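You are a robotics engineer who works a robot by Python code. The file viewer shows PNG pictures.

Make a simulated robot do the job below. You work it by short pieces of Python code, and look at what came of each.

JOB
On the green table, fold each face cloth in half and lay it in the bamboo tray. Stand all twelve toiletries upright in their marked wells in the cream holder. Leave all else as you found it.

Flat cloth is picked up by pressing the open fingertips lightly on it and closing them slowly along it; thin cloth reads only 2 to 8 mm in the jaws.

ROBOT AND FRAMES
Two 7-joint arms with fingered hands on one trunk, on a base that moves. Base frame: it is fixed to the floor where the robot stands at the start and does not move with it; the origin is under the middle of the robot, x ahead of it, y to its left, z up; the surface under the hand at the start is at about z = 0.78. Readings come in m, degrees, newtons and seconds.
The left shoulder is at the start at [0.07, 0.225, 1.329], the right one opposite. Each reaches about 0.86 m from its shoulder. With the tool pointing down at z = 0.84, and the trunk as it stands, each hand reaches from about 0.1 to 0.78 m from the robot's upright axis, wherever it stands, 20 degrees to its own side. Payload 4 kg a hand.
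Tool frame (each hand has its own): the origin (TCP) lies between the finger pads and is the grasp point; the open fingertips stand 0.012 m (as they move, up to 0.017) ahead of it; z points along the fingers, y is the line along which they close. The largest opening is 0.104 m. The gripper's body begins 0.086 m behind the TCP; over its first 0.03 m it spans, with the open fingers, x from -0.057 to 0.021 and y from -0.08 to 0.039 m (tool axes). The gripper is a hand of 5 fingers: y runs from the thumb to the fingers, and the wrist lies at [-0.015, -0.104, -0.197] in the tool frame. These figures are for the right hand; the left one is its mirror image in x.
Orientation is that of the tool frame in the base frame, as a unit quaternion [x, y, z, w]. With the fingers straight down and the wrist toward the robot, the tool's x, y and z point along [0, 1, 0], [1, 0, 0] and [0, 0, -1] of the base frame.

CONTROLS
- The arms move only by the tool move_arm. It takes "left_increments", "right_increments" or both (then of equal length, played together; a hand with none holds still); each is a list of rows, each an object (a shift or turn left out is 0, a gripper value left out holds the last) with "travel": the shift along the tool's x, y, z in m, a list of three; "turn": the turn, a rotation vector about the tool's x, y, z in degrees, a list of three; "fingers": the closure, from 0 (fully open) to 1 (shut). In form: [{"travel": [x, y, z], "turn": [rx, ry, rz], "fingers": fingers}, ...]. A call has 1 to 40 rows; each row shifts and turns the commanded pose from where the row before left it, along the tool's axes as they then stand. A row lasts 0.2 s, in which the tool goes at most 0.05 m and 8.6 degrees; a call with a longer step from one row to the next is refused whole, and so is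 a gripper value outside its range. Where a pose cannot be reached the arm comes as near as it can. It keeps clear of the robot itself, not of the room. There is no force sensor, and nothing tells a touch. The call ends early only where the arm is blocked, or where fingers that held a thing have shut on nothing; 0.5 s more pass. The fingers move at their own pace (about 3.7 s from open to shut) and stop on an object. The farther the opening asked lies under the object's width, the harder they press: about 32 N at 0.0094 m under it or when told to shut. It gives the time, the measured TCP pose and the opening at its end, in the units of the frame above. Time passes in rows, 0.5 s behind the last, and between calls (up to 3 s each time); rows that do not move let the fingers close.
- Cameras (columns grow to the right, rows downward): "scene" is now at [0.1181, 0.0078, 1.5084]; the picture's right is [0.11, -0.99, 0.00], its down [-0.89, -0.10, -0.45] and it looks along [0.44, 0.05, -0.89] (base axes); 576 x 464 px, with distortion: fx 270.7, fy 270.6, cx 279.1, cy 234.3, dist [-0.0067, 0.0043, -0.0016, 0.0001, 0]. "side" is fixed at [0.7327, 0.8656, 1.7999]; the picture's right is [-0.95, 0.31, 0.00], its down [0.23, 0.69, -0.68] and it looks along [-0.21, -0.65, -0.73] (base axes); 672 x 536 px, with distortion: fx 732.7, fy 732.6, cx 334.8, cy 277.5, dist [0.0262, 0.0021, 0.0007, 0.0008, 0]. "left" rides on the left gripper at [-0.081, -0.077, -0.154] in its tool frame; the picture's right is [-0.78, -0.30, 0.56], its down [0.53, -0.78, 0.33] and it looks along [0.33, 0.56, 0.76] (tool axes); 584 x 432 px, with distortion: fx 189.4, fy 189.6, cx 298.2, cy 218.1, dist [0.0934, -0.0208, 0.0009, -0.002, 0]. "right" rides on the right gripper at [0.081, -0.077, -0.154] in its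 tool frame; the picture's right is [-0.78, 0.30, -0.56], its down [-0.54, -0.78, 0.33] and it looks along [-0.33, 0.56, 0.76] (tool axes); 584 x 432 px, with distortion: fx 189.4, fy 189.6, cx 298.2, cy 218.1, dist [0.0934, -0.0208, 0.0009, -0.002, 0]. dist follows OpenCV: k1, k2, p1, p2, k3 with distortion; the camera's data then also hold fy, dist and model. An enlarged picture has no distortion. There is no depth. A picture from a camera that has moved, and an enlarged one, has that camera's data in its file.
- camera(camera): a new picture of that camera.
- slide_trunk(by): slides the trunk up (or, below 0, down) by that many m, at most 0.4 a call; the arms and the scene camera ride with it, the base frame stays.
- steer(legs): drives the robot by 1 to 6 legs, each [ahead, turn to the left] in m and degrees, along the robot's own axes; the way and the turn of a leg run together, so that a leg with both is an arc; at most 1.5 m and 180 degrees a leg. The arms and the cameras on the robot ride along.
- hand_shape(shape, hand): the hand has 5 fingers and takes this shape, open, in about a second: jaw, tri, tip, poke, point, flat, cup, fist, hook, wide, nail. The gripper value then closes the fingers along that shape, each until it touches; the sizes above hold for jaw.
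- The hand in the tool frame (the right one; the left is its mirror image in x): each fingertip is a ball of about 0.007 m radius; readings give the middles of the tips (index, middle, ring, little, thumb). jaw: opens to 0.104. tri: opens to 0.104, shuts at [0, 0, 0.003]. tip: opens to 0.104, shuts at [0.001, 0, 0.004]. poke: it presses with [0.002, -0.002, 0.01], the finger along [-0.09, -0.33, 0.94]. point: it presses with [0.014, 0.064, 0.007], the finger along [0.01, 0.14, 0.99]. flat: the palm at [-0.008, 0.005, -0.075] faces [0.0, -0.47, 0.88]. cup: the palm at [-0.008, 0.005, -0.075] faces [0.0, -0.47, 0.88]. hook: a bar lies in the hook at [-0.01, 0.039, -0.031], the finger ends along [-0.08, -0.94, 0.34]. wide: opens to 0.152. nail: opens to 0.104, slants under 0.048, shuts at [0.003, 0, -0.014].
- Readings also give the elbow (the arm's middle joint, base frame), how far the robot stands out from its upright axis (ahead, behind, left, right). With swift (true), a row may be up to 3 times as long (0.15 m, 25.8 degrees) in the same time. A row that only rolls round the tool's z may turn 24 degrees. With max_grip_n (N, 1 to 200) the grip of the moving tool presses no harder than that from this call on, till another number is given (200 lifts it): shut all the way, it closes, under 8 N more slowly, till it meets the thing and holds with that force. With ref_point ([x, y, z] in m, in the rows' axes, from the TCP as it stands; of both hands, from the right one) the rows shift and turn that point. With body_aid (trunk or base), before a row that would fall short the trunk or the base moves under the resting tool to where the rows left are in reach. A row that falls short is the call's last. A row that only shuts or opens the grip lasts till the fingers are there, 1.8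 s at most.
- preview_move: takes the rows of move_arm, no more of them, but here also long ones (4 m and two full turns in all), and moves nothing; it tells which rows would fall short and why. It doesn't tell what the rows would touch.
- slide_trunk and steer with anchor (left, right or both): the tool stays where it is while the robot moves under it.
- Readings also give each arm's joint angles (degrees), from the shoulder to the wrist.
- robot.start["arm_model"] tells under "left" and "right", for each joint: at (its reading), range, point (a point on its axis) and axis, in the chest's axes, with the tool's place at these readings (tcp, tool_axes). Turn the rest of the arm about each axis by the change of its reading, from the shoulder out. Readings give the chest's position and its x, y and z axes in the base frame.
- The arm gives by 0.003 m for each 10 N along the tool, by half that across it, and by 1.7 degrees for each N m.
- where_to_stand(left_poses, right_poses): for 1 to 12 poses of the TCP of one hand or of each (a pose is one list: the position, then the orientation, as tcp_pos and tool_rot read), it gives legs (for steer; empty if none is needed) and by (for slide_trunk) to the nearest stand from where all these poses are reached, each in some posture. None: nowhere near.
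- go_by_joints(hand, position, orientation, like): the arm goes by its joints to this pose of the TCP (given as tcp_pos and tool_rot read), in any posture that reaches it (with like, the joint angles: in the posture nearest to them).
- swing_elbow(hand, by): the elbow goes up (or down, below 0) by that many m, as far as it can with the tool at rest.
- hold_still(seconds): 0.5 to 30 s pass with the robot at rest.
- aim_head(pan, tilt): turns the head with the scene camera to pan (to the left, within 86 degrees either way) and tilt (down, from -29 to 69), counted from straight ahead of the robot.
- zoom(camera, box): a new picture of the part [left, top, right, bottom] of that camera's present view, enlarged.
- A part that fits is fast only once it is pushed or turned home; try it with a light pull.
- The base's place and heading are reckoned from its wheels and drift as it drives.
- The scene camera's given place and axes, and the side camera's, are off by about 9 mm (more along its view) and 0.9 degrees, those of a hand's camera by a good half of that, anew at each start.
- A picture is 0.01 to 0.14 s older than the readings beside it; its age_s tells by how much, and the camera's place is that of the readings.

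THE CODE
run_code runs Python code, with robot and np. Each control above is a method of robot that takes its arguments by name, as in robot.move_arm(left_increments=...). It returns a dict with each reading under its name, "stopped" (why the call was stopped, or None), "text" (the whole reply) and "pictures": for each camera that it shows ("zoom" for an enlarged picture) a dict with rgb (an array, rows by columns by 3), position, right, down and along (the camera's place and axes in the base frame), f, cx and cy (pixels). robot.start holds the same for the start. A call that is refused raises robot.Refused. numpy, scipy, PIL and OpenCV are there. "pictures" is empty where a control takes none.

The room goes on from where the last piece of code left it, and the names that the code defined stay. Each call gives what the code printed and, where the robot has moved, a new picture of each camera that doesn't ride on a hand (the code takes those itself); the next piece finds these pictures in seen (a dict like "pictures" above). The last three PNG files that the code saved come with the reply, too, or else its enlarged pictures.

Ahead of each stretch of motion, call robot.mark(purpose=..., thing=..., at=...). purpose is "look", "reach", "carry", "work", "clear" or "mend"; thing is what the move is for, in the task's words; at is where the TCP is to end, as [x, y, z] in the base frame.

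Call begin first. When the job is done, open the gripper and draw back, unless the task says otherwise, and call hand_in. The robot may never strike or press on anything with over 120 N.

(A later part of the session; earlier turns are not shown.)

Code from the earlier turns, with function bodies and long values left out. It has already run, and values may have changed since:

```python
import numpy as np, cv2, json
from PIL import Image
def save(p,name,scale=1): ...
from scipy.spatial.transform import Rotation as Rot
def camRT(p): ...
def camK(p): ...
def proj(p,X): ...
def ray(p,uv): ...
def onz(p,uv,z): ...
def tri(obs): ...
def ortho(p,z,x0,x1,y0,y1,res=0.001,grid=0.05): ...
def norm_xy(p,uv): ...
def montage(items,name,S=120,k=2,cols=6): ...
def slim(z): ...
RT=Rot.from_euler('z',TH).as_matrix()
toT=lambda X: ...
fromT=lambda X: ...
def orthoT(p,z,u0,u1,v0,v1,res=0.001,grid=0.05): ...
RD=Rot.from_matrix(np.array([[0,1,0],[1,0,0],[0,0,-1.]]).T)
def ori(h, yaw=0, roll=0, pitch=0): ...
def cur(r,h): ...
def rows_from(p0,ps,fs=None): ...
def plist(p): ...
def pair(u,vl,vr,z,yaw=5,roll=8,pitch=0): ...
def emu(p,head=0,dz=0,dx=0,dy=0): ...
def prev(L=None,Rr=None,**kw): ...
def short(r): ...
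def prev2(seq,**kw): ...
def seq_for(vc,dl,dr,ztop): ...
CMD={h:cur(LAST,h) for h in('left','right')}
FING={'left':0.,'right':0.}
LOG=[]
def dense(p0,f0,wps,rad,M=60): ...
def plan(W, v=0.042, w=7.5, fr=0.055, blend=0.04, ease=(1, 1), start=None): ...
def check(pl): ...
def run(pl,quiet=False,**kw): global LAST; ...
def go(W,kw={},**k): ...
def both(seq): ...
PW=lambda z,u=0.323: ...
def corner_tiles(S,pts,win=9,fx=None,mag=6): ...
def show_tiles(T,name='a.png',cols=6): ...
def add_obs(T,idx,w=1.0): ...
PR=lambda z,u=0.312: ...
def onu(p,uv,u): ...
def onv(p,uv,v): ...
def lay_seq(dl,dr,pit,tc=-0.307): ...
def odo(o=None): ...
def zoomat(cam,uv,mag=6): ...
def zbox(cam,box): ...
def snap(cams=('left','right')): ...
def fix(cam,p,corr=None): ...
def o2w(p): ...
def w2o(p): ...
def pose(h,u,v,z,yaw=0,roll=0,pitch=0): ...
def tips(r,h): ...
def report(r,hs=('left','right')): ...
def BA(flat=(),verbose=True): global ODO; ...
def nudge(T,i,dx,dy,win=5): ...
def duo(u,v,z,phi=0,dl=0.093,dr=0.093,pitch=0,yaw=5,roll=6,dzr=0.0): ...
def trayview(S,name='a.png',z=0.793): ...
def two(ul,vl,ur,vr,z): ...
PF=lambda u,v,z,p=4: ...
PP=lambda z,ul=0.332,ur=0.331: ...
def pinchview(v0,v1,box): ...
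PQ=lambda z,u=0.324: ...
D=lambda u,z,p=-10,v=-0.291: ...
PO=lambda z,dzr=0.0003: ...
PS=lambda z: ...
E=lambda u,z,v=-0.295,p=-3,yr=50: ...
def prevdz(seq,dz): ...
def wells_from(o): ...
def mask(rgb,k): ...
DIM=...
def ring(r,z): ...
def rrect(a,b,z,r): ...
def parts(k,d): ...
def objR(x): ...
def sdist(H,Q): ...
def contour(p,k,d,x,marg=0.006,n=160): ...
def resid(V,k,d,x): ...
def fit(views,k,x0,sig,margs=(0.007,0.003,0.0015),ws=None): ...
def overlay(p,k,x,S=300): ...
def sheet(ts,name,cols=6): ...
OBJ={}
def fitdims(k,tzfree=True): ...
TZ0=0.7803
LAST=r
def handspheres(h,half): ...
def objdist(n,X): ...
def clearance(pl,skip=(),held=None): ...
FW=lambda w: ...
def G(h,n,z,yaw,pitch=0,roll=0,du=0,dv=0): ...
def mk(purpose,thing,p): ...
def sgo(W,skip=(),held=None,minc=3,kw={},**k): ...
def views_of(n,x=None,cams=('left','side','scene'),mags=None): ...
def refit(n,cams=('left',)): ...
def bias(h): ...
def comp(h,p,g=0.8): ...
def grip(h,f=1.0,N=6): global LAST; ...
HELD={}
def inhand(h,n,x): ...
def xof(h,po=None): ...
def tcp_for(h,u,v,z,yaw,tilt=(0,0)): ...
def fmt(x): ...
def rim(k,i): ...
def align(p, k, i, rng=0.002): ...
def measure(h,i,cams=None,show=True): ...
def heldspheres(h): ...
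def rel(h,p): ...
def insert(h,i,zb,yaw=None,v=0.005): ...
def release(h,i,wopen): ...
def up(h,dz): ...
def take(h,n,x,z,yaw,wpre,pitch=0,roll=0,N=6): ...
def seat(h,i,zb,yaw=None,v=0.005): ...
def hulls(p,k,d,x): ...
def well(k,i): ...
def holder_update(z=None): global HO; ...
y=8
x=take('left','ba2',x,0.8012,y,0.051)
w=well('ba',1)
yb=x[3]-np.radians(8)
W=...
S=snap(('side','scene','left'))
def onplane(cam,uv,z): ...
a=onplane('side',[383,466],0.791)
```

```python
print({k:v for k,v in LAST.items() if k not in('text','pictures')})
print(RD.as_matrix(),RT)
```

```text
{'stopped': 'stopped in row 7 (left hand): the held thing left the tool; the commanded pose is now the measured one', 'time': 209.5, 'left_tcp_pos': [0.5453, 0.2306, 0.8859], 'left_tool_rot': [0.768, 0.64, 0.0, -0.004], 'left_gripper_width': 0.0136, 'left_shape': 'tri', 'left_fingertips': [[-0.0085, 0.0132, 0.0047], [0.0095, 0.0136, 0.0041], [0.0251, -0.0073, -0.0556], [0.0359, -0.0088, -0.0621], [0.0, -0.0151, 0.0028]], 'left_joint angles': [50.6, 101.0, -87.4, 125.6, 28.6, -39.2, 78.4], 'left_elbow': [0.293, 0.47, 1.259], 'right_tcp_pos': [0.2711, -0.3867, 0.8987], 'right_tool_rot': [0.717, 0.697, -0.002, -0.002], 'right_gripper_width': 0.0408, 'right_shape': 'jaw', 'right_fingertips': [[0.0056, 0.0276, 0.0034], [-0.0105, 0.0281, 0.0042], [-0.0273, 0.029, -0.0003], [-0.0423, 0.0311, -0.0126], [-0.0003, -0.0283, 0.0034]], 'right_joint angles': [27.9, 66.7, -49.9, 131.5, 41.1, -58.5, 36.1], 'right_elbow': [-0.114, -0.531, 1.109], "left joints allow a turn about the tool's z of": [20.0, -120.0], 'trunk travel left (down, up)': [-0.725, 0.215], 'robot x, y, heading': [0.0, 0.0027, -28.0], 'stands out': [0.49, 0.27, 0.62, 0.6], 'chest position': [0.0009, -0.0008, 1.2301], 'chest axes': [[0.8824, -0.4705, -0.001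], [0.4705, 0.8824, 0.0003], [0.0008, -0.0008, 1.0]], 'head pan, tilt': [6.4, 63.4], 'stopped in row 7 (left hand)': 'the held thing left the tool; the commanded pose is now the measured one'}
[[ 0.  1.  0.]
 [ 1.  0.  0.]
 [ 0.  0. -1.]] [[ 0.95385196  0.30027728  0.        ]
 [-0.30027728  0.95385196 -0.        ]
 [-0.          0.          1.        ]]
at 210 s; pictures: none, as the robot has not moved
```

```python
AM=robot.start['arm_model']
def FK(h,q,r=None,pts=False):
    r=r or LAST;m=AM[h];R=np.eye(3);t=np.zeros(3);J=[]
    for a,p,d in zip(np.array(m['axis']),np.array(m['point']),np.radians(np.array(q)-m['at'])):
        J.append((R@a,R@p+t))
        K=np.array([[0,-a[2],a[1]],[a[2],0,-a[0]],[-a[1],a[0],0]]);Ri=np.eye(3)+np.sin(d)*K+(1-np.cos(d))*K@K
        t=t+R@(p-Ri@p);R=R@Ri
    C=np.array(r['chest axes']).T;c=np.array(r['chest position'])
    P=C@(R@np.array(m['tcp'])+t)+c;RR=C@R@np.array(m['tool_axes']).T
    if pts: return P,RR,[(C@a,C@p+c) for a,p in J]
    return P,RR
for h in('left','right'):
    P,RR=FK(h,LAST[h+'_joint angles']);print(P,LAST[h+'_tcp_pos'],np.degrees((Rot.from_matrix(RR).inv()*cur(LAST,h)[1]).magnitude()))
def IKstep(h,q,po,it=12,cen=0.15):
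    rg=np.array(AM[h]['range']);mid=rg.mean(1);hw=np.ptp(rg,axis=1)/2;q=np.array(q,float);Rt=po[1].as_matrix()
    for _ in range(it):
        P,RR,J=FK(h,q,pts=True);e=np.r_[po[0]-P,0.3*Rot.from_matrix(Rt@RR.T).as_rotvec()]
        Jm=np.array([np.r_[np.cross(a,P-p),0.3*a] for a,p in J]).T
        Ji=Jm.T@np.linalg.inv(Jm@Jm.T+1e-5*np.eye(6));s=(q-mid)/hw
        dq=Ji@e+(np.eye(7)-Ji@Jm)@(-cen*s**5)
        dq*=min(1,0.3/np.abs(dq).max());q=np.clip(q+np.degrees(dq),rg[:,0],rg[:,1])
    P,RR=FK(h,q);err=np.linalg.norm(np.r_[po[0]-P,0.3*Rot.from_matrix(Rt@RR.T).as_rotvec()])
    return q,err,np.min(hw-np.abs(q-mid))
def track(h,q,p0,p1,n=8):
    mm=999;ee=0
    for t in np.linspace(0,1,n+1)[1:]:
        po=(p0[0]+(p1[0]-p0[0])*t,p0[1]*Rot.from_rotvec((p0[1].inv()*p1[1]).as_rotvec()*t));q,e,m=IKstep(h,q,po,5);mm=min(mm,m);ee=max(ee,e)
    return q,ee,m,mm
def side_pose(h,c,a,rho,back=0):
    # c balm centre (table), a: unit direction of the left tool z (table); rho: direction of tool y about a, 0 = forward, 90 = up
    a=np.array(a,float);a/=np.linalg.norm(a);f=np.cross([0,0,1.],a);f/=np.linalg.norm(f);upv=np.cross(a,f)
    yv=np.cos(np.radians(rho))*f+np.sin(np.radians(rho))*upv;z=a if h=='left' else -a
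    R=np.c_[np.cross(yv,z),yv,z];return w2o((fromT(np.array(c)-z*back),Rot.from_matrix(RT@R)))
import time;t0=time.time()
for c in([0.42,0.12,0.92],[0.45,0.1,1.0],[0.5,0.05,1.0]):
  for az in(-20,0,20):
    a=[np.sin(np.radians(az)),-np.cos(np.radians(az)),0];print(c,az)
    for h in('left','right'):
        o=[]
        for rho in(-110,-90,-70,-50,-25,0,25,50,70,90):
            p1=side_pose(h,c,a,rho);q,e,m,mm=track(h,LAST[h+'_joint angles'],CMD[h],p1)
            o.append('%d:%s'%(rho,'%d'%m if e<0.003 else 'x'))
        print('  ',h,' '.join(o))
print(time.time()-t0)
```

```text
[0.54468814 0.23019255 0.88564479] [0.5453, 0.2306, 0.8859] 0.028021123282721706
[ 0.27080047 -0.38660455  0.89835509] [0.2711, -0.3867, 0.8987] 0.04042017278105314
[0.42, 0.12, 0.92] -20
   left -110:35 -90:35 -70:29 -50:12 -25:x 0:x 25:51 50:27 70:x 90:x
   right -110:11 -90:21 -70:20 -50:19 -25:18 0:20 25:24 50:27 70:27 90:27
[0.42, 0.12, 0.92] 0
   left -110:31 -90:28 -70:23 -50:x -25:26 0:x 25:x 50:x 70:x 90:x
   right -110:27 -90:29 -70:29 -50:29 -25:30 0:37 25:38 50:32 70:27 90:22
[0.42, 0.12, 0.92] 20
   left -110:22 -90:16 -70:x -50:x -25:x 0:x 25:x 50:x 70:x 90:x
   right -110:23 -90:27 -70:29 -50:31 -25:32 0:29 25:21 50:13 70:7 90:x
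[0.45, 0.1, 1.0] -20
   left -110:33 -90:36 -70:32 -50:22 -25:x 0:x 25:44 50:40 70:24 90:x
   right -110:0 -90:14 -70:20 -50:20 -25:19 0:20 25:25 50:31 70:33 90:34
[0.45, 0.1, 1.0] 0
   left -110:32 -90:24 -70:18 -50:16 -25:x 0:22 25:x 50:x 70:x 90:x
   right -110:21 -90:29 -70:31 -50:30 -25:30 0:34 25:42 50:38 70:34 90:30
[0.45, 0.1, 1.0] 20
   left -110:18 -90:11 -70:x -50:x -25:x 0:x 25:x 50:x 70:x 90:x
   right -110:26 -90:29 -70:31 -50:33 -25:33 0:31 25:24 50:16 70:11 90:6
[0.5, 0.05, 1.0] -20
   left -110:32 -90:41 -70:41 -50:37 -25:20 0:x 25:x 50:45 70:26 90:x
   right -110:7 -90:18 -70:27 -50:25 -25:24 0:25 25:32 50:38 70:38 90:37
[0.5, 0.05, 1.0] 0
   left -110:39 -90:32 -70:26 -50:22 -25:23 0:x 25:x 50:x 70:x 90:x
   right -110:31 -90:35 -70:35 -50:35 -25:35 0:39 25:27 50:18 70:15 90:x
[0.5, 0.05, 1.0] 20
   left -110:18 -90:6 -70:x -50:0 -25:x 0:x 25:x 50:x 70:x 90:x
   right -110:23 -90:30 -70:33 -50:35 -25:35 0:32 25:24 50:17 70:11 90:x
3.7730283737182617
at 210 s; pictures: none, as the robot has not moved
```

```python
ZG=0.7945
for yw in(-60,-50,-40,-30,-20,40,50,60):
    pl=plan({'left':[(G('left','ba2',0.835,yw),FW(0.052)),(G('left','ba2',ZG,yw),FW(0.05))]},blend=0)
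    print(yw,check(pl)[:150],clearance(pl,['ba2']))
def trypass(c,az,rl,rr,yw,el=0):
    a=np.array([np.sin(np.radians(az)),-np.cos(np.radians(az)),np.tan(np.radians(el))])
    L=[G('left','ba2',0.835,yw),G('left','ba2',ZG,yw),G('left','ba2',0.87,yw),side_pose('left',c,a,rl,0.0035),side_pose('left',c,a,rl,0.0035)]
    R=[CMD['right']]*3+[side_pose('right',c,a,rr,0.06),side_pose('right',c,a,rr,0.006)]
    r=robot.preview_move(left_increments=rows_from(CMD['left'],L),right_increments=rows_from(CMD['right'],R))
    return r
r=trypass([0.45,0.1,0.98],0,-80,20,-40);print(r['text'])
r=trypass([0.45,0.1,0.98],-20,50,-50,-40);print(r['text'])
```

```text
-60 every row is in reach {}
-50 every row is in reach {}
-40 every row is in reach {'ba3': 13.6}
-30 every row is in reach {'ba3': 7.2}
-20 every row is in reach {'ba3': 1.1}
40 every row is in reach {'ba3': 4.6}
50 every row is in reach {'ba3': 10.9}
60 every row is in reach {}
every row is in reach
left fingertips at the last pose, as now bent (base frame): [[0.469, -0.039, 0.974], [0.452, -0.034, 0.971], [0.452, 0.028, 0.983], [0.443, 0.038, 0.982], [0.458, -0.034, 0.99]]
right fingertips at the last pose, as now bent (base frame): [[0.481, -0.044, 0.993], [0.487, -0.046, 0.977], [0.492, -0.051, 0.963], [0.495, -0.065, 0.948], [0.432, -0.031, 0.969]]
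every row is in reach
left fingertips at the last pose, as now bent (base frame): [[0.458, -0.035, 0.992], [0.469, -0.043, 0.981], [0.507, 0.003, 0.959], [0.517, 0.004, 0.951], [0.455, -0.031, 0.973]]
right fingertips at the last pose, as now bent (base frame): [[0.475, -0.05, 0.96], [0.465, -0.043, 0.95], [0.453, -0.039, 0.939], [0.437, -0.042, 0.927], [0.442, -0.027, 1.0]]
at 210 s; pictures: scene, side
```

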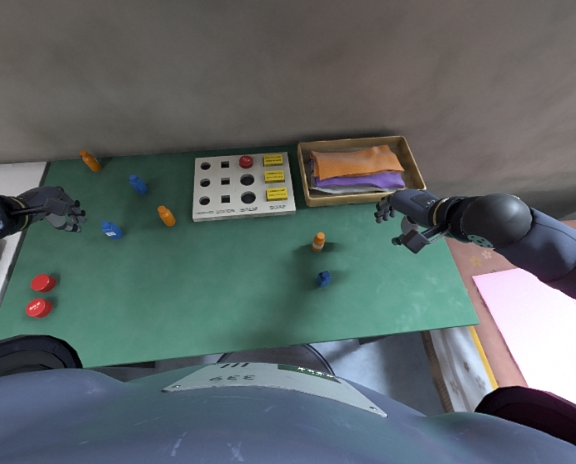

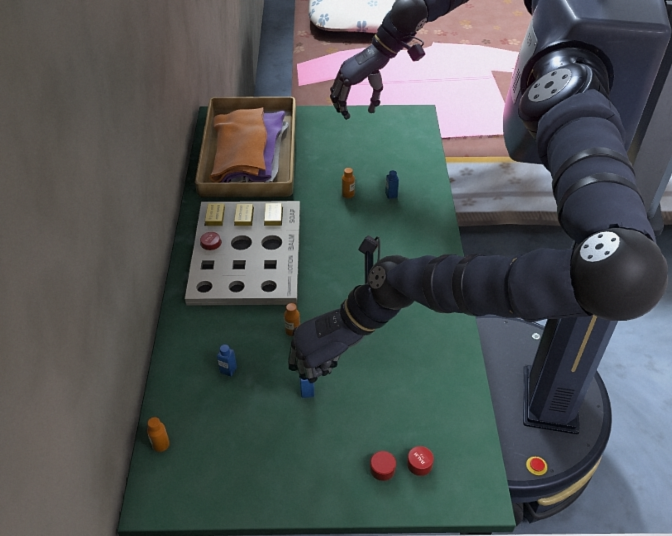

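```python
y=55
print(trypass([0.45,0.1,0.945],0,-100,0,y)['text'][:200])
mk('mend','balm',G('left','ba2',ZG,y))
W={'left':[(G('left','ba2',0.872,y-8,du=0.008,dv=-0.01),FW(0.052)),(G('left','ba2',0.832,y),FW(0.056))]}
sgo(W,skip=['ba2'],v=[0.04,0.024],blend=[0.03]); x=refit('ba2')
```

```text
every row is in reach
left fingertips at the last pose, as now bent (base frame): [[0.467, -0.038, 0.936], [0.45, -0.033, 0.939], [0.454, 0.027, 0.956], [0.446, 0.037, 0.959], [0.462, -0.035, 0.955]]

rows 12 clear {}
left T [0.3564 0.4959 0.832 ] err mm [-0.6  1.1  0. ] deg 0.26 w 0.0544 f 0.46
ba2 shift mm [-1.3  0.5] yaw 0.0 med 0.19 [196]
at 213 s; pictures: scene, side, a.png
```

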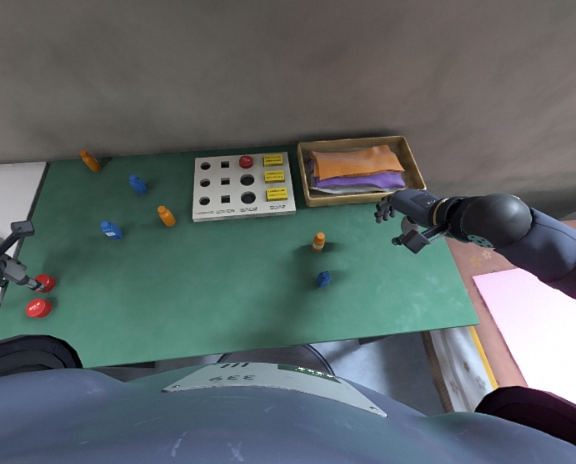

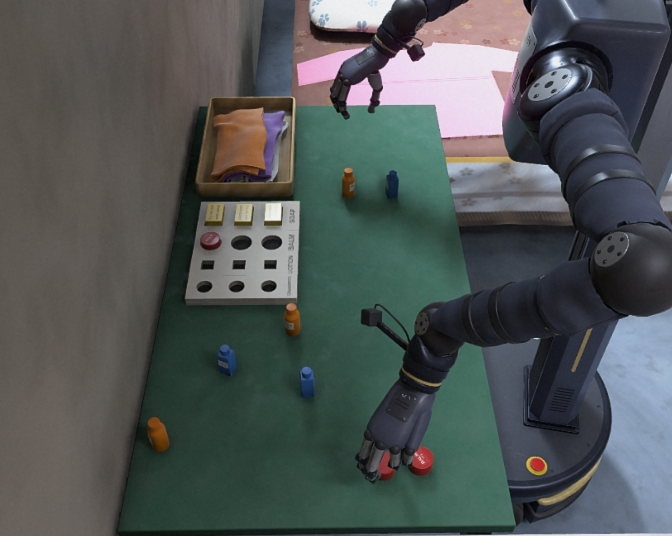

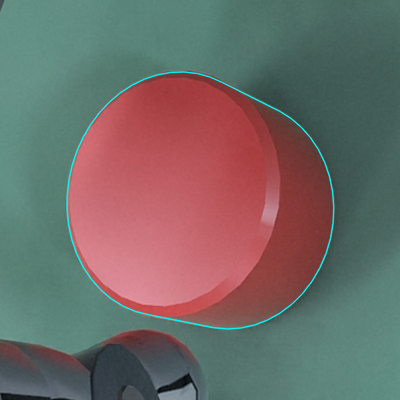

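```python
def take(h,n,x,z,yaw,wpre,pitch=0,roll=0,N=6):
    OBJ[n]=x;k=n[:2]
    r=sgo({h:[(comp(h,G(h,n,z,yaw,pitch,roll)),FW(wpre))]},skip=[n],v=0.016)
    r=grip(h,N=N)
    Z=views_of(n,cams=(h,'side','scene'));vs=[fix(c,z) for c,z in Z.items()]
    x1,i=fit(vs,k,x,[.004,.004,0.001,0.1 if k in('lo','so') else 0,0.06,0.06],margs=(0.005,0.003,0.0015))
    print(n,fmt(x1),'shift',np.round((x1-x)[:3]*1000,1),'med %.2f'%i['med'],i['n'])
    sheet([overlay(p,k,x1,400) for p in vs],'a.png',len(vs));inhand(h,n,x1);return x1
x=take('left','ba2',x,0.7948,y,0.05)
print(HELD['left'][1])
```

```text
rows 4 clear {'ba3': 13.8}
left T [0.3556 0.4948 0.7944] err mm [-0.5  0.4 -0.4] deg 0.26 w 0.0492 f 0.52
left T [0.3555 0.4946 0.7948] err mm [-0.6  0.2  0. ] deg 0.26 w 0.03 f 1.00
[[-0.0092, 0.021, 0.0051], [0.0097, 0.0214, 0.0047]] [0.0003, -0.0262, 0.0031]
ba2 [0.3563 0.494  0.7818] yaw 0.0 tilt [ 5.8 -1.6] shift [ 0.6 -1.3  1.5] med 0.28 [211, 31, 196]
[-0.00097572 -0.00019773  0.01294957]
at 215 s; pictures: scene, side, a.png
```

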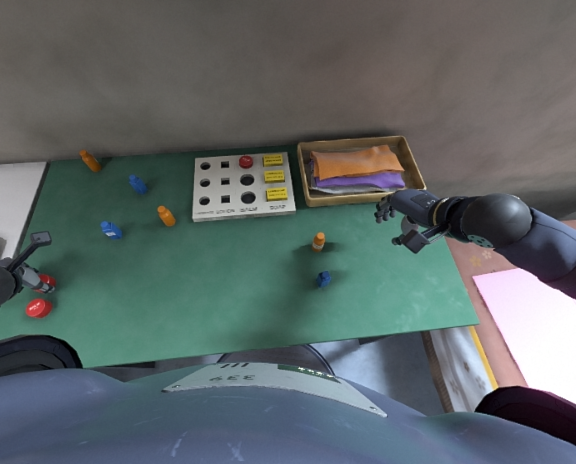

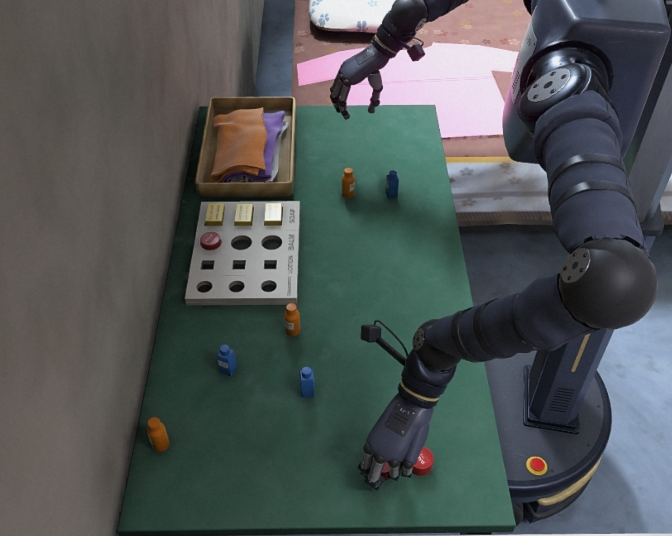

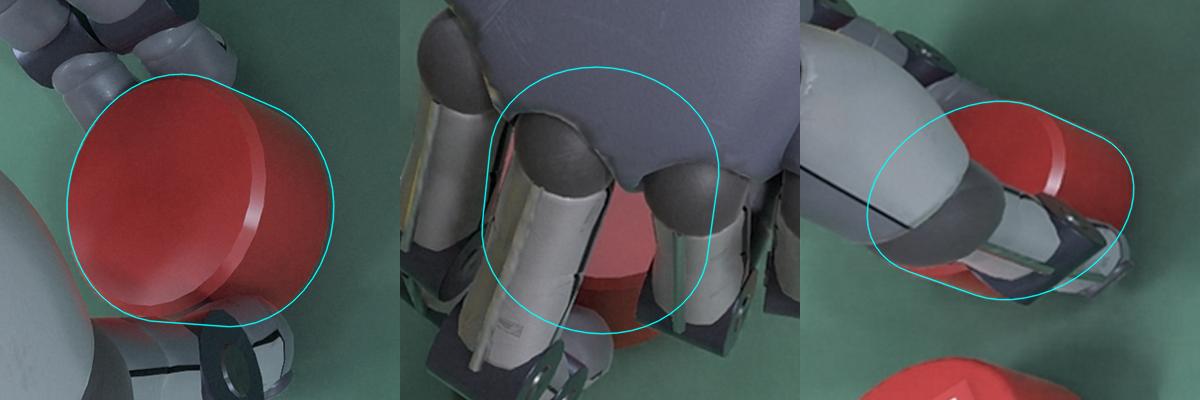

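```python
def recheck(h,cams=None,nm='a.png'):
    n=HELD[h][0];k=n[:2];x0=xof(h);Z=views_of(n,x0,cams or (h,'side','scene'));vs=[fix(c,z) for c,z in Z.items()]
    x1,i=fit(vs,k,x0,[.003,.003,0.002,0.1 if k in('lo','so') else 0,0.08,0.08],margs=(0.005,0.003,0.0015))
    print(n,fmt(x1),'shift',np.round((x1-x0)[:3]*1000,1),'med %.2f'%i['med'],i['n'])
    sheet([overlay(p,k,x1,400) for p in vs],nm,len(vs));inhand(h,n,x1);return x1
CP=np.array([0.45,0.1,0.945]);A0=np.array([0,-1.,0])
mk('mend','balm',side_pose('left',CP,A0,-100,0.003))
r=sgo({'left':[(up('left',0.02),None)]},skip=['ba2'],v=0.008);print(r['left_fingertips'])
x=recheck('left')
```

```text
rows 4 clear {}
left T [0.3557 0.4948 0.8151] err mm [-0.5  0.4  0.3] deg 0.26 w 0.0312 f 1.00
[[-0.0092, 0.021, 0.0051], [0.0097, 0.0214, 0.0047], [0.0249, -0.0043, -0.066], [0.0373, -0.0059, -0.0704], [0.0003, -0.0262, 0.0031]]
ba2 [0.3574 0.4964 0.8   ] yaw 0.0 tilt [10.2 -4.2] shift [ 1.   2.3 -2.2] med 0.27 [209, 61, 200]
at 216 s; pictures: scene, side, a.png
```

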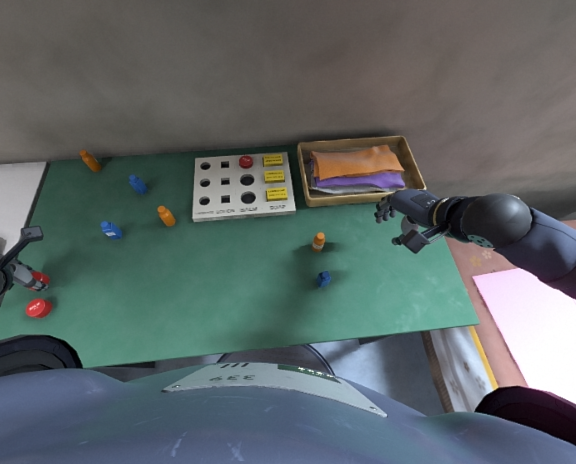

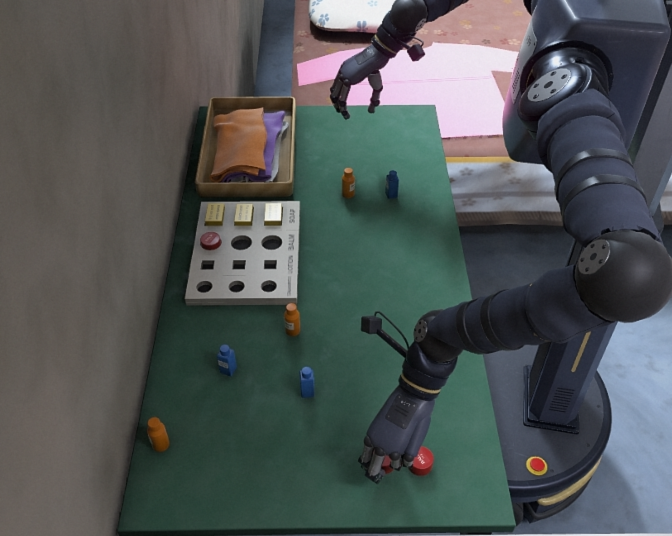

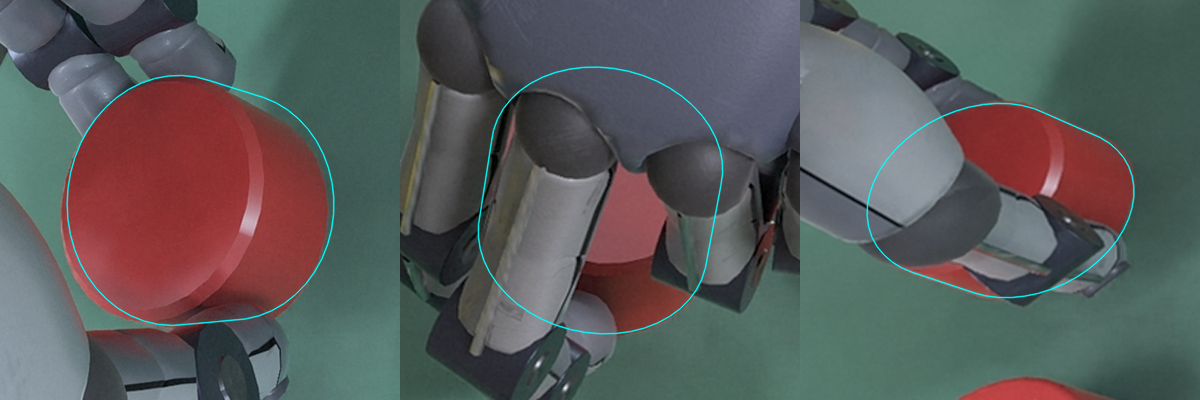

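```python
Image.open('a.png').save('b.png')
x=recheck('left',('left',),'c.png');x=recheck('left',('left',),'c.png')
r=robot.camera(camera='left');print(r['text'])
save(zbox('left',[255,205,365,315]),'a.png',1.6)
print(HELD['left'][1],HELD['left'][2].apply([0,0,1]))
```

```text
ba2 [0.3546 0.4962 0.7992] yaw 0.0 tilt [3.8 1.5] shift [-2.8 -0.2 -0.7] med 0.14 [187]
ba2 [0.3546 0.4956 0.7994] yaw 0.0 tilt [1.3 1.6] shift [-0.  -0.6  0.2] med 0.14 [177]
taken
[ 1.39260878e-03 -4.35463690e-05  1.56575229e-02] [-3.56990797e-02  9.98909265e-04 -9.99362085e-01]
at 216 s; pictures: b.png, c.png, a.png
```

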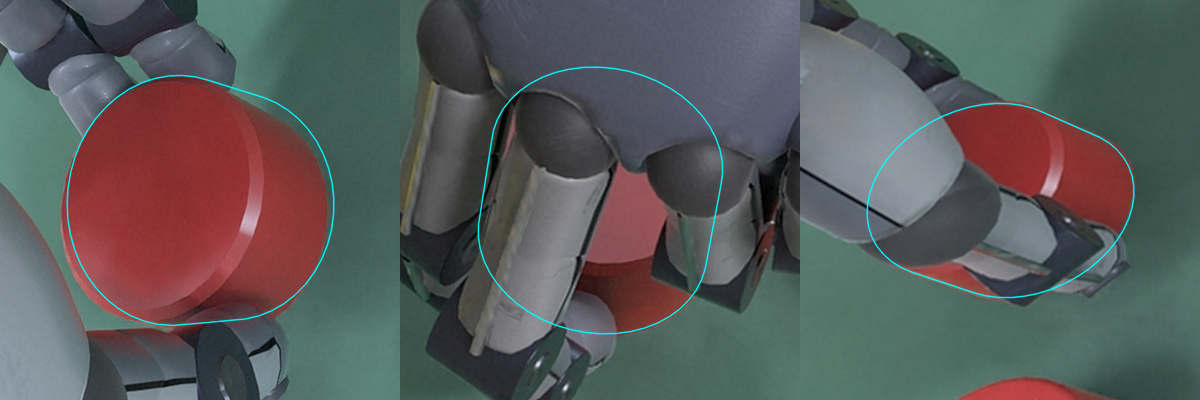

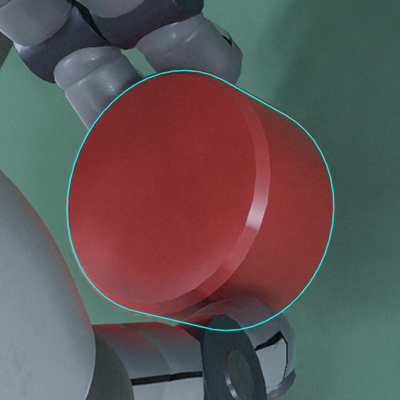

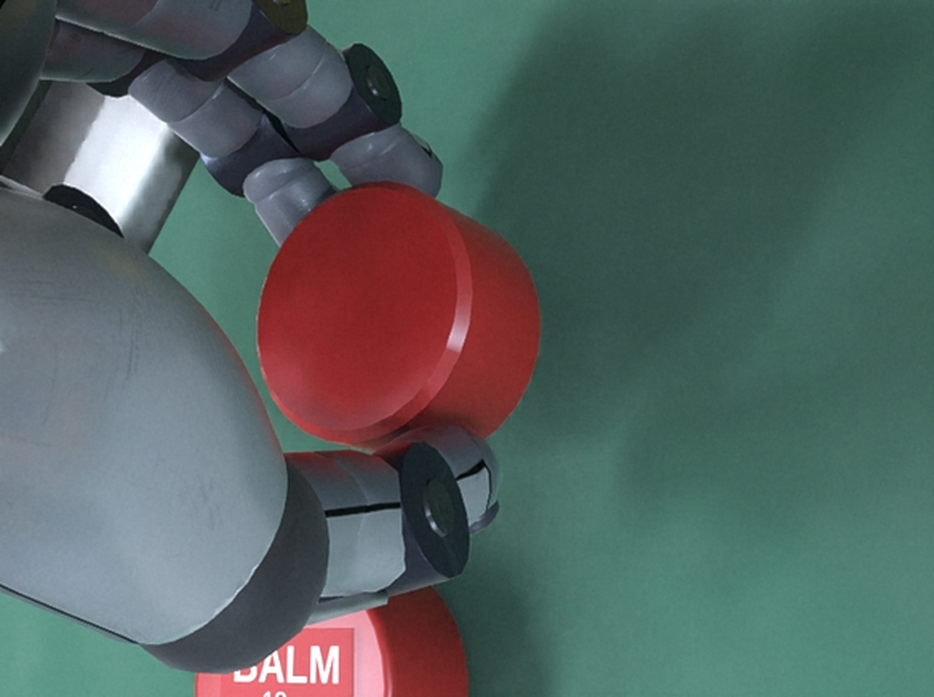

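```python
r=robot.hand_shape(shape='tri',hand='right');LAST=r;FING['right']=0;print(r['right_gripper_width'],r['left_gripper_width'])
def slerp(a,b,t): return (a[0]+(b[0]-a[0])*t,a[1]*Rot.from_rotvec((a[1].inv()*b[1]).as_rotvec()*t))
L1=side_pose('left',CP,A0,-100,0.0045);R1=side_pose('right',CP,A0,0,0.045)
L0=up('left',0.075);L0=(L0[0]+fromT([0.005,-0.02,0]),slerp(CMD['left'],L1,0.06)[1])
R0=slerp(CMD['right'],R1,0.2);R0=(R0[0]+[0,0,0.015],R0[1])
W={'left':[(L0,None),(L1,None)],'right':[(R0,0.1),(R1,FW(0.056))]}
pl=plan(W,v=[0.026,0.036],blend=0.04);print(len(pl['left'][0]),check(pl),clearance(pl,['ba2'],heldspheres('left')))
for h in pl:
    q=LAST[h+'_joint angles'];mm=99
    for p in pl[h][0]: q,e,m=IKstep(h,q,p,4,0.02);mm=min(mm,m)
    print(h,np.round(q),e,mm,np.round(toT(FK(h,q,pts=True)[2][3][1]),3))
```

```text
0.0948 0.0312
16 every row is in reach {}
left [ 53.  76. -82. 111. 132. -44. 107.] 2.9909662456060564e-07 14.539181409251029 [0.247 0.504 1.174]
right [ 18.  20. -55.  98. 101. -10.  16.] 2.857066877080028e-07 12.52533526887575 [ 0.118 -0.348  0.933]
at 217 s; pictures: scene, side
```

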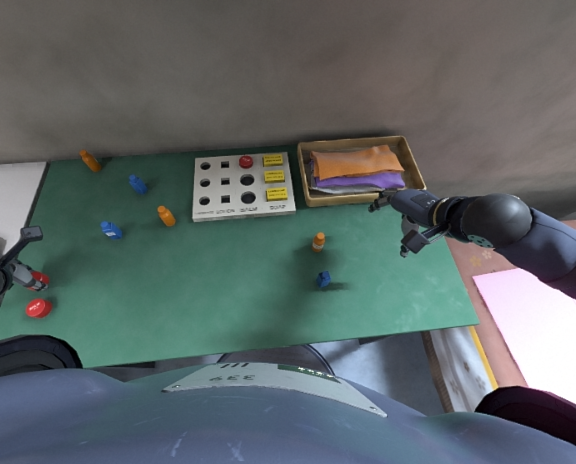

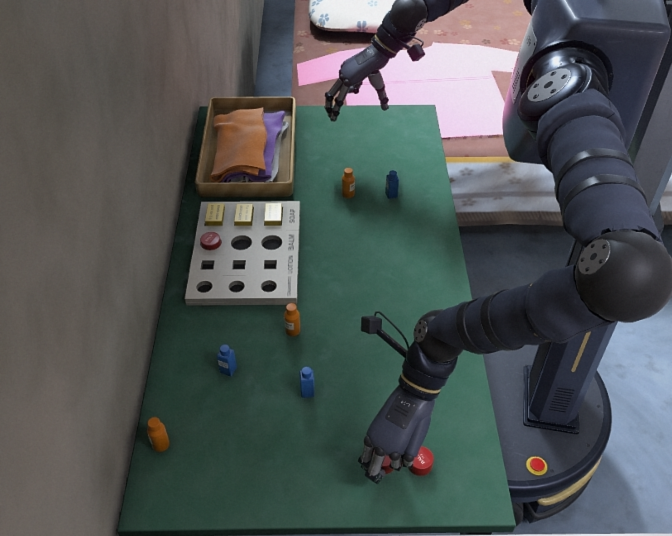

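```python
CP=np.array([0.45,0.1,0.96])
L1=side_pose('left',CP,A0,-100,0.0045);R1=side_pose('right',CP,A0,0,0.045)
L0=up('left',0.075);L0=(L0[0]+fromT([0.005,-0.02,0]),slerp(CMD['left'],L1,0.06)[1])
R0=slerp(CMD['right'],R1,0.2);R0=(R0[0]+[0,0,0.02],R0[1])
mk('mend','balm',L1)
W={'left':[(L0,None),(L1,None)],'right':[(R0,0.1),(R1,FW(0.056))]}
r=sgo(W,skip=['ba2'],held=heldspheres('left'),v=[0.026,0.036],blend=0.04)
print(r['left_elbow'],r['right_elbow'],r['left_joint angles'],r['right_joint angles'])
save(robot.camera(camera='right')['pictures']['right'],'b.png',1.5)
x=recheck('left',('left','right'))
print(HELD['left'][1],HELD['left'][2].apply([0,0,1]))
```

```text
rows 16 clear {}
left T [0.4496 0.1049 0.9601] err mm [-0.4  0.3  0.1] deg 0.20 w 0.0312 f 1.00
right T [0.4479 0.0551 0.9585] err mm [-2.1  0.1 -1.5] deg 0.66 w 0.0568 f 0.46
[0.387, 0.409, 1.185] [0.011, -0.376, 0.937] [59.8, 77.6, -86.7, 112.2, 132.8, -44.7, 108.1] [19.7, 20.8, -55.9, 101.0, 87.6, -9.8, 30.8]
ba2 [0.4503 0.0907 0.9613] yaw 43.0 tilt [-90.5   0.1] shift [2.1 1.5 0.9] med 0.26 [208, 205]
[-0.00046988 -0.00127831  0.01415911] [ 4.62669200e-04  1.00241623e-02 -9.99949650e-01]
at 221 s; pictures: scene, side, b.png, a.png
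```

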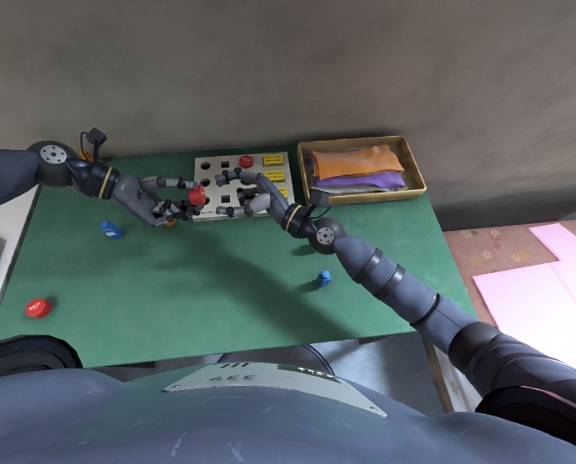

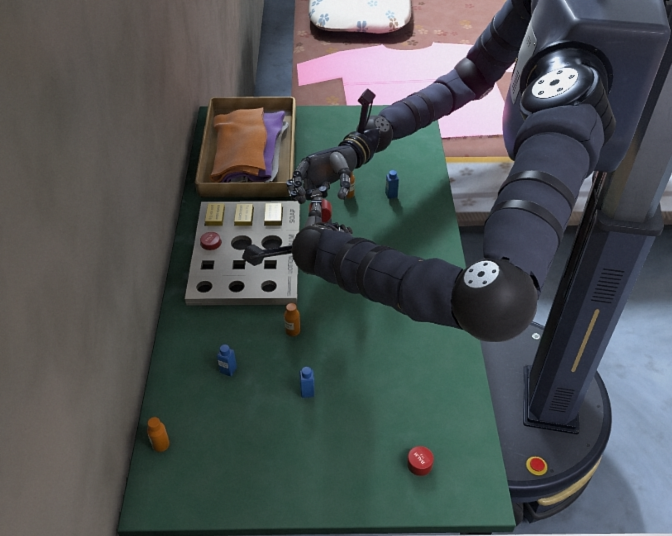

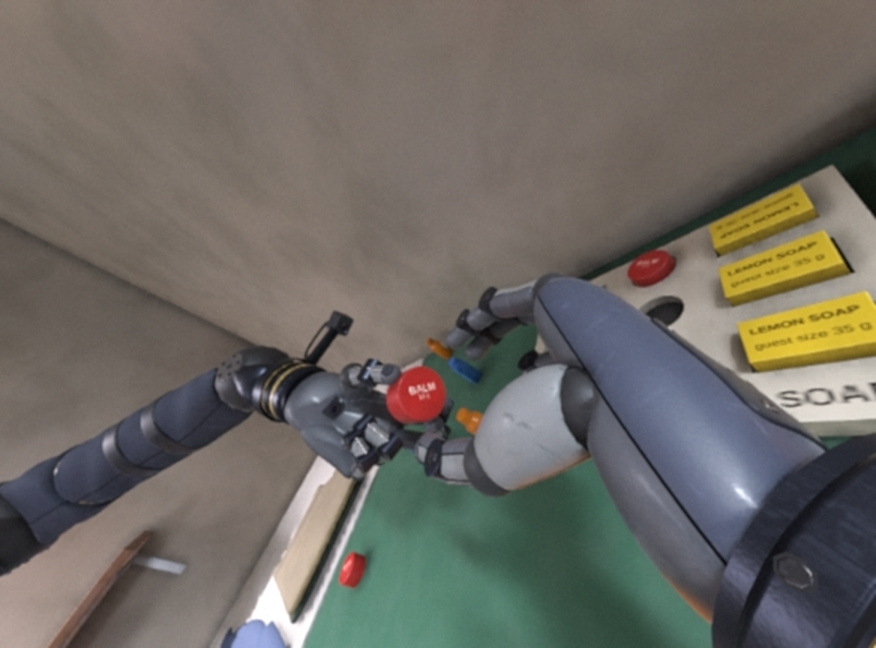

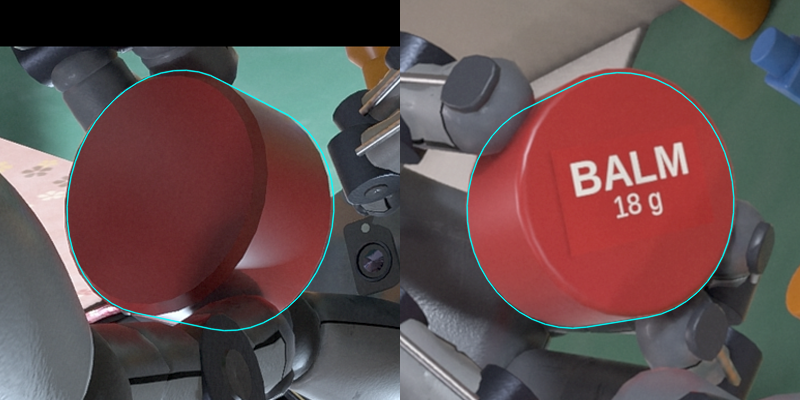

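```python
Rg=side_pose('right',[0.451,0.0997,0.961],A0,0,0.004)
def hh(pl_,pr_,hl,hr):
    A=handspheres('left',hl);B=handspheres('right',hr);a=pl_[0]+pl_[1].apply(A[:,:3]);b=pr_[0]+pr_[1].apply(B[:,:3])
    return (np.linalg.norm(a[:,None]-b[None],axis=2)-A[:,3:4]-B[:,3]).min()
print(hh(CMD['left'],Rg,0.024,0.033),hh(CMD['left'],Rg,0.024,0.024),hh(CMD['left'],Rg,0.033,0.024))
mk('mend','balm',Rg)
r=sgo({'right':[(comp('right',Rg),FW(0.052))]},skip=['ba2'],v=0.013)
report(r);x=recheck('left',('right',))
print(o2w(cur(LAST,'right'))[1].inv().apply(fromT(x[:3])-o2w(cur(LAST,'right'))[0]))
save(zbox('right',[205,205,335,335]),'b.png',1.4);save(zbox('scene',[160,160,240,235]),'c.png',1.4)
```

```text
0.013110002296830682 0.008186394449262113 0.0128654882742859
rows 5 clear {}
right T [0.4504 0.0964 0.9601] err mm [-2.3  0.8 -2.1] deg 0.71 w 0.052 f 0.50
left T [0.4496 0.105  0.9606] err mm [-0.5  0.5  0.6] deg 0.23 w 0.0312 f 1.00
right T [0.4504 0.0964 0.9601] err mm [-2.3  0.8 -2.1] deg 0.71 w 0.052 f 0.50
ba2 [0.4503 0.0902 0.9632] yaw 43.0 tilt [-92.    0.2] shift [ 0.1 -0.7  1.4] med 0.09 [208]
[ 0.00304445 -0.00016119 -0.00627859]
at 223 s; pictures: scene, side, a.png, b.png, c.png
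```

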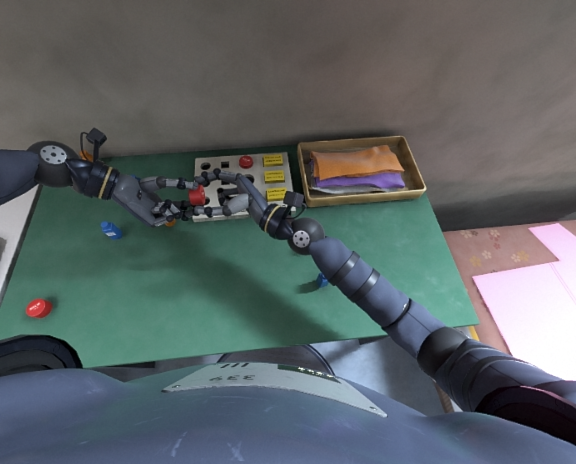

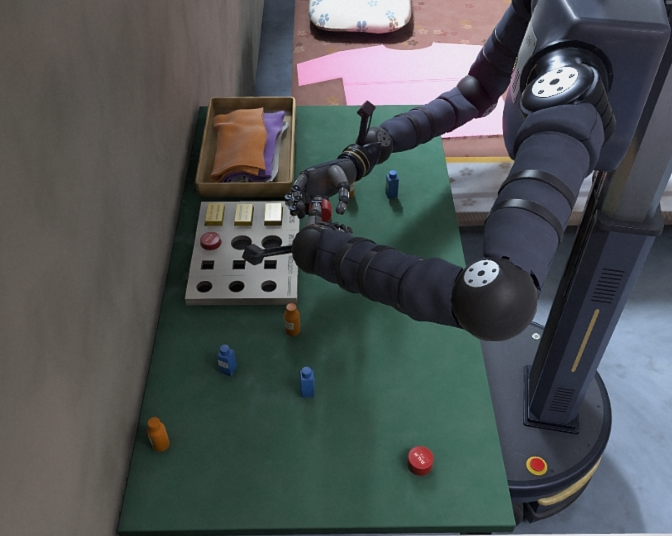

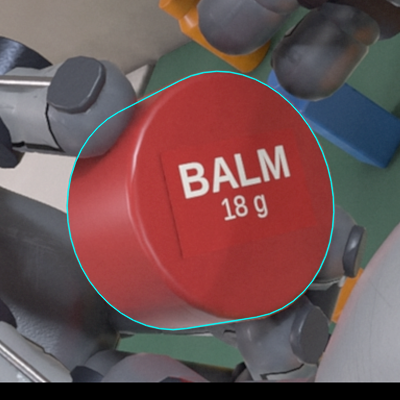

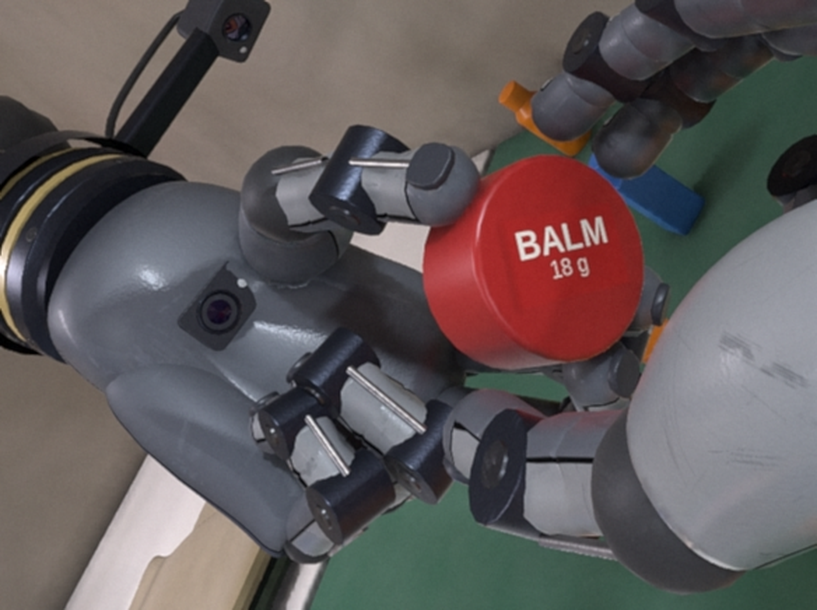

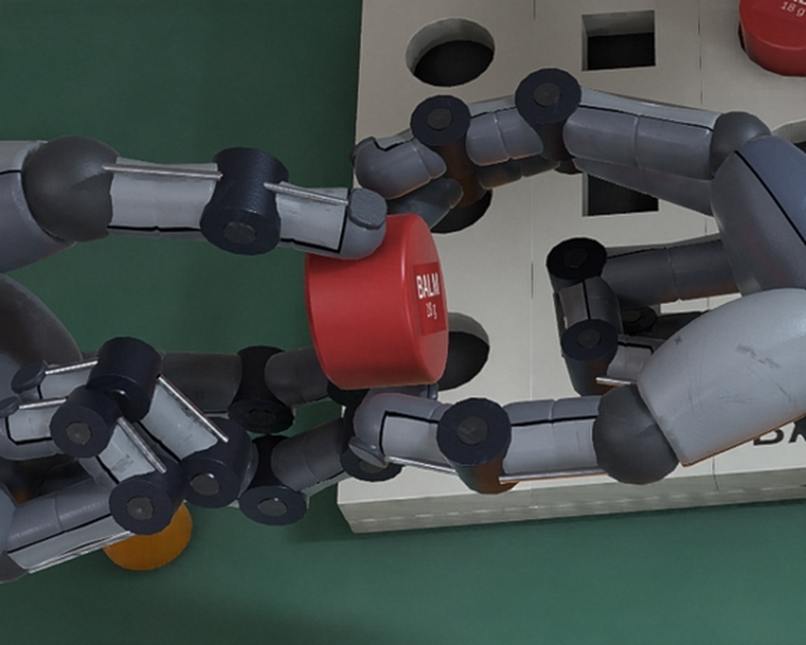

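```python
run(plan({'right':[(up('right',0.002),FW(0.048))]},ease=(0,0)))
r=grip('right',N=6);report(r)
x=recheck('left',('right','left'))
save(zbox('right',[205,205,335,335]),'b.png',1.4);save(zbox('scene',[160,160,240,235]),'c.png',1.4)
```

```text
right T [0.4506 0.0964 0.9623] err mm [-2.1  0.7 -1.9] deg 0.61 w 0.0472 f 0.54
right T [0.4506 0.0966 0.962 ] err mm [-2.1  0.9 -2.2] deg 0.71 w 0.034 f 1.00
[[0.0093, 0.0223, 0.0038], [-0.0081, 0.0226, 0.0043]] [-0.0007, -0.025, 0.0032]
left T [0.4496 0.1049 0.9606] err mm [-0.4  0.4  0.6] deg 0.23 w 0.0328 f 1.00
right T [0.4506 0.0966 0.962 ] err mm [-2.1  0.9 -2.2] deg 0.71 w 0.034 f 1.00
ba2 [0.4506 0.0917 0.9625] yaw 43.0 tilt [-90.2   0. ] shift [ 0.2  1.6 -0.7] med 0.21 [197, 175]
at 225 s; pictures: scene, side, a.png, b.png, c.png
```

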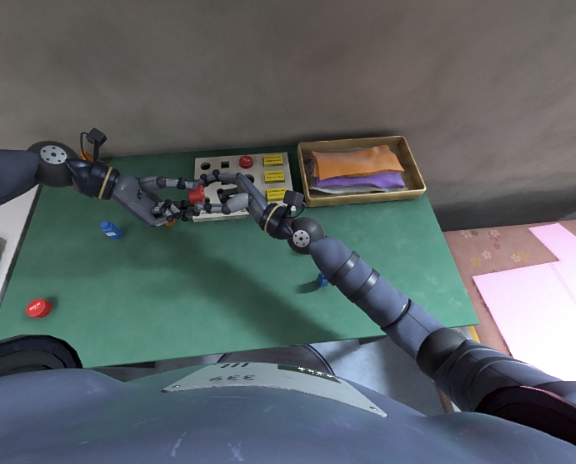

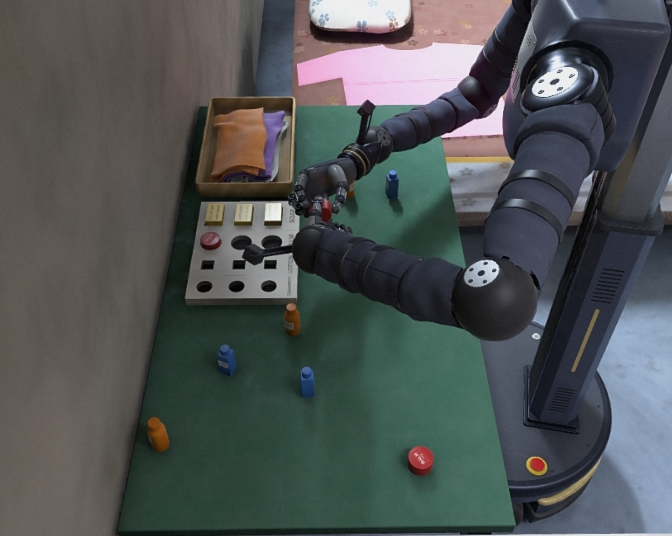

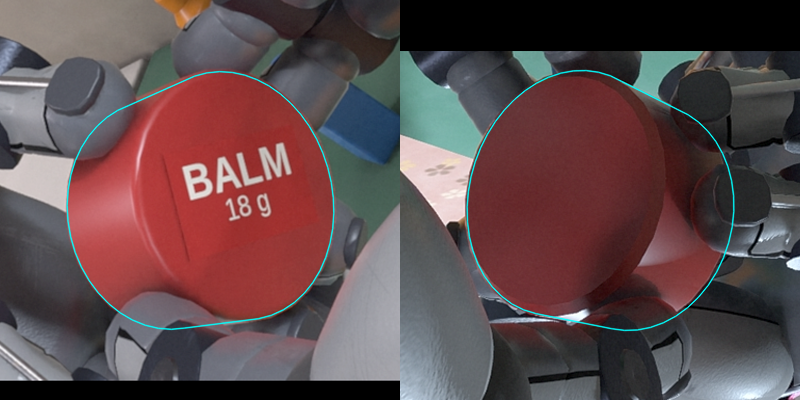

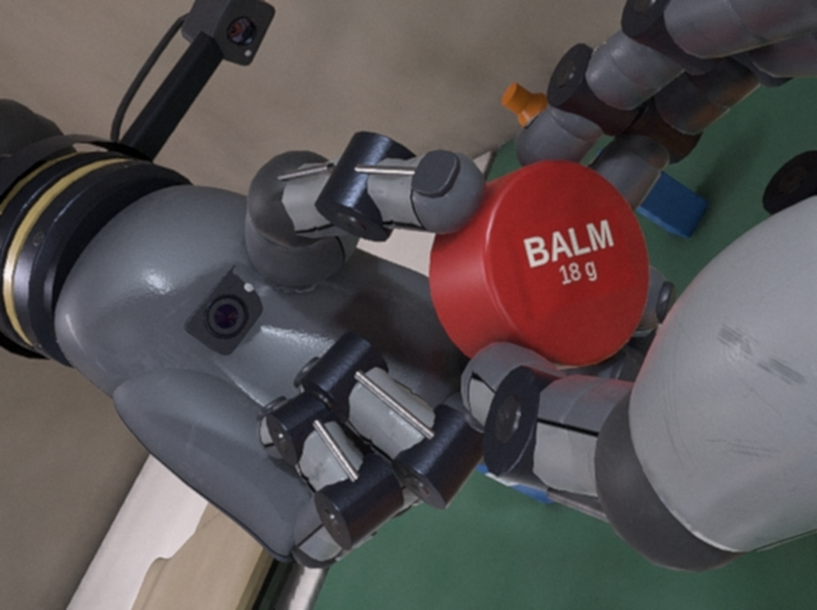

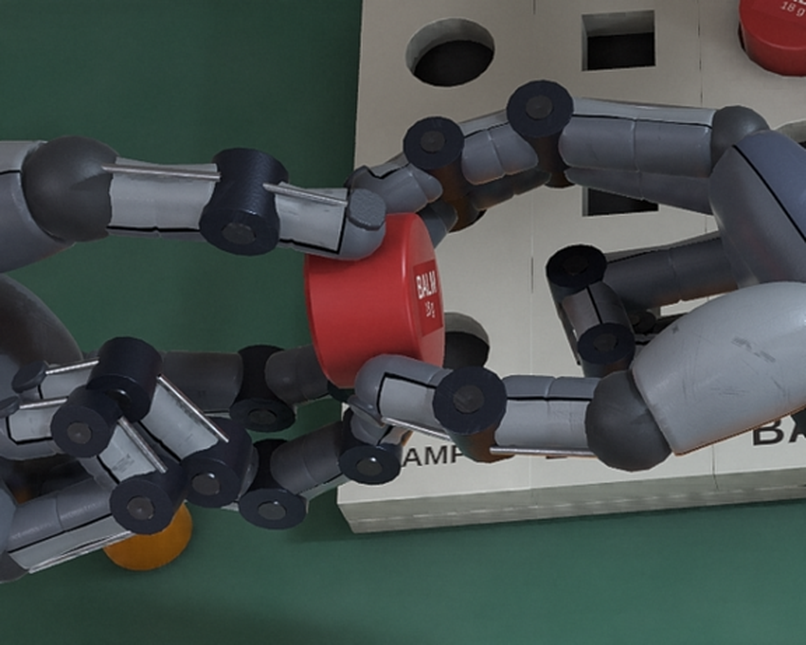

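```python
Ro=objR(x);b=x[:3]+Ro.apply([0,0,DIM['ba'][1]]);p,R=o2w(cur(LAST,'right'))
Rn=Rot.from_matrix(RT)*Ro*Rot.from_euler('x',180,degrees=True)
HELD['right']=('ba2',R.inv().apply(fromT(b)-p),R.inv()*Rn);print(HELD['right'][1],HELD['right'][2].apply([0,0,1]))
# object yaw for a given hand yaw
def oyaw(h,yaw,pitch=0,roll=0): return xof(h,pose(h,0.5,0,0.9,yaw,roll,pitch))[3]
w=well('ba',0);yb=oyaw('right',15);y=28
back=lambda h,d:(CMD[h][0]-CMD[h][1].apply([0,0,d]),CMD[h][1])
W={'left':[(back('left',0.035),FW(0.054)),(slerp(back('left',0.035),G('left','ba3',0.9,y),0.75),None),(G('left','ba3',0.865,y),None),(G('left','ba3',0.832,y),FW(0.056))],
   'right':[(back('right',0.008),None),(slerp(back('right',0.008),tcp_for('right',*w,0.87,yb),0.8),None),(tcp_for('right',*w,0.83,yb),None),(tcp_for('right',*w,0.8055,yb),None)]}
pl=plan(W,v=[0.016,0.04,0.035,0.014],blend=[0.02,0.05,0.015],start={'left':(CMD['left'],FW(0.05)),'right':(CMD['right'],1.0)})
print(len(pl['left'][0]),check(pl),clearance(pl,['ba2','ba3'],heldspheres('right')))
print(np.round([hh(a,b,0.033,0.024) for a,b in zip(pl['left'][0],pl['right'][0])],3))
```

```text
[0.00049597 0.00018562 0.01707606] [-0.00223342 -0.00927831 -0.99995446]
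20 every row is in reach {}
[0.014 0.027 0.055 0.078 0.106 0.136 0.167 0.198 0.231 0.264 0.283 0.276
 0.272 0.272 0.277 0.288 0.302 0.309 0.309 0.309]
at 225 s; pictures: scene, side
```

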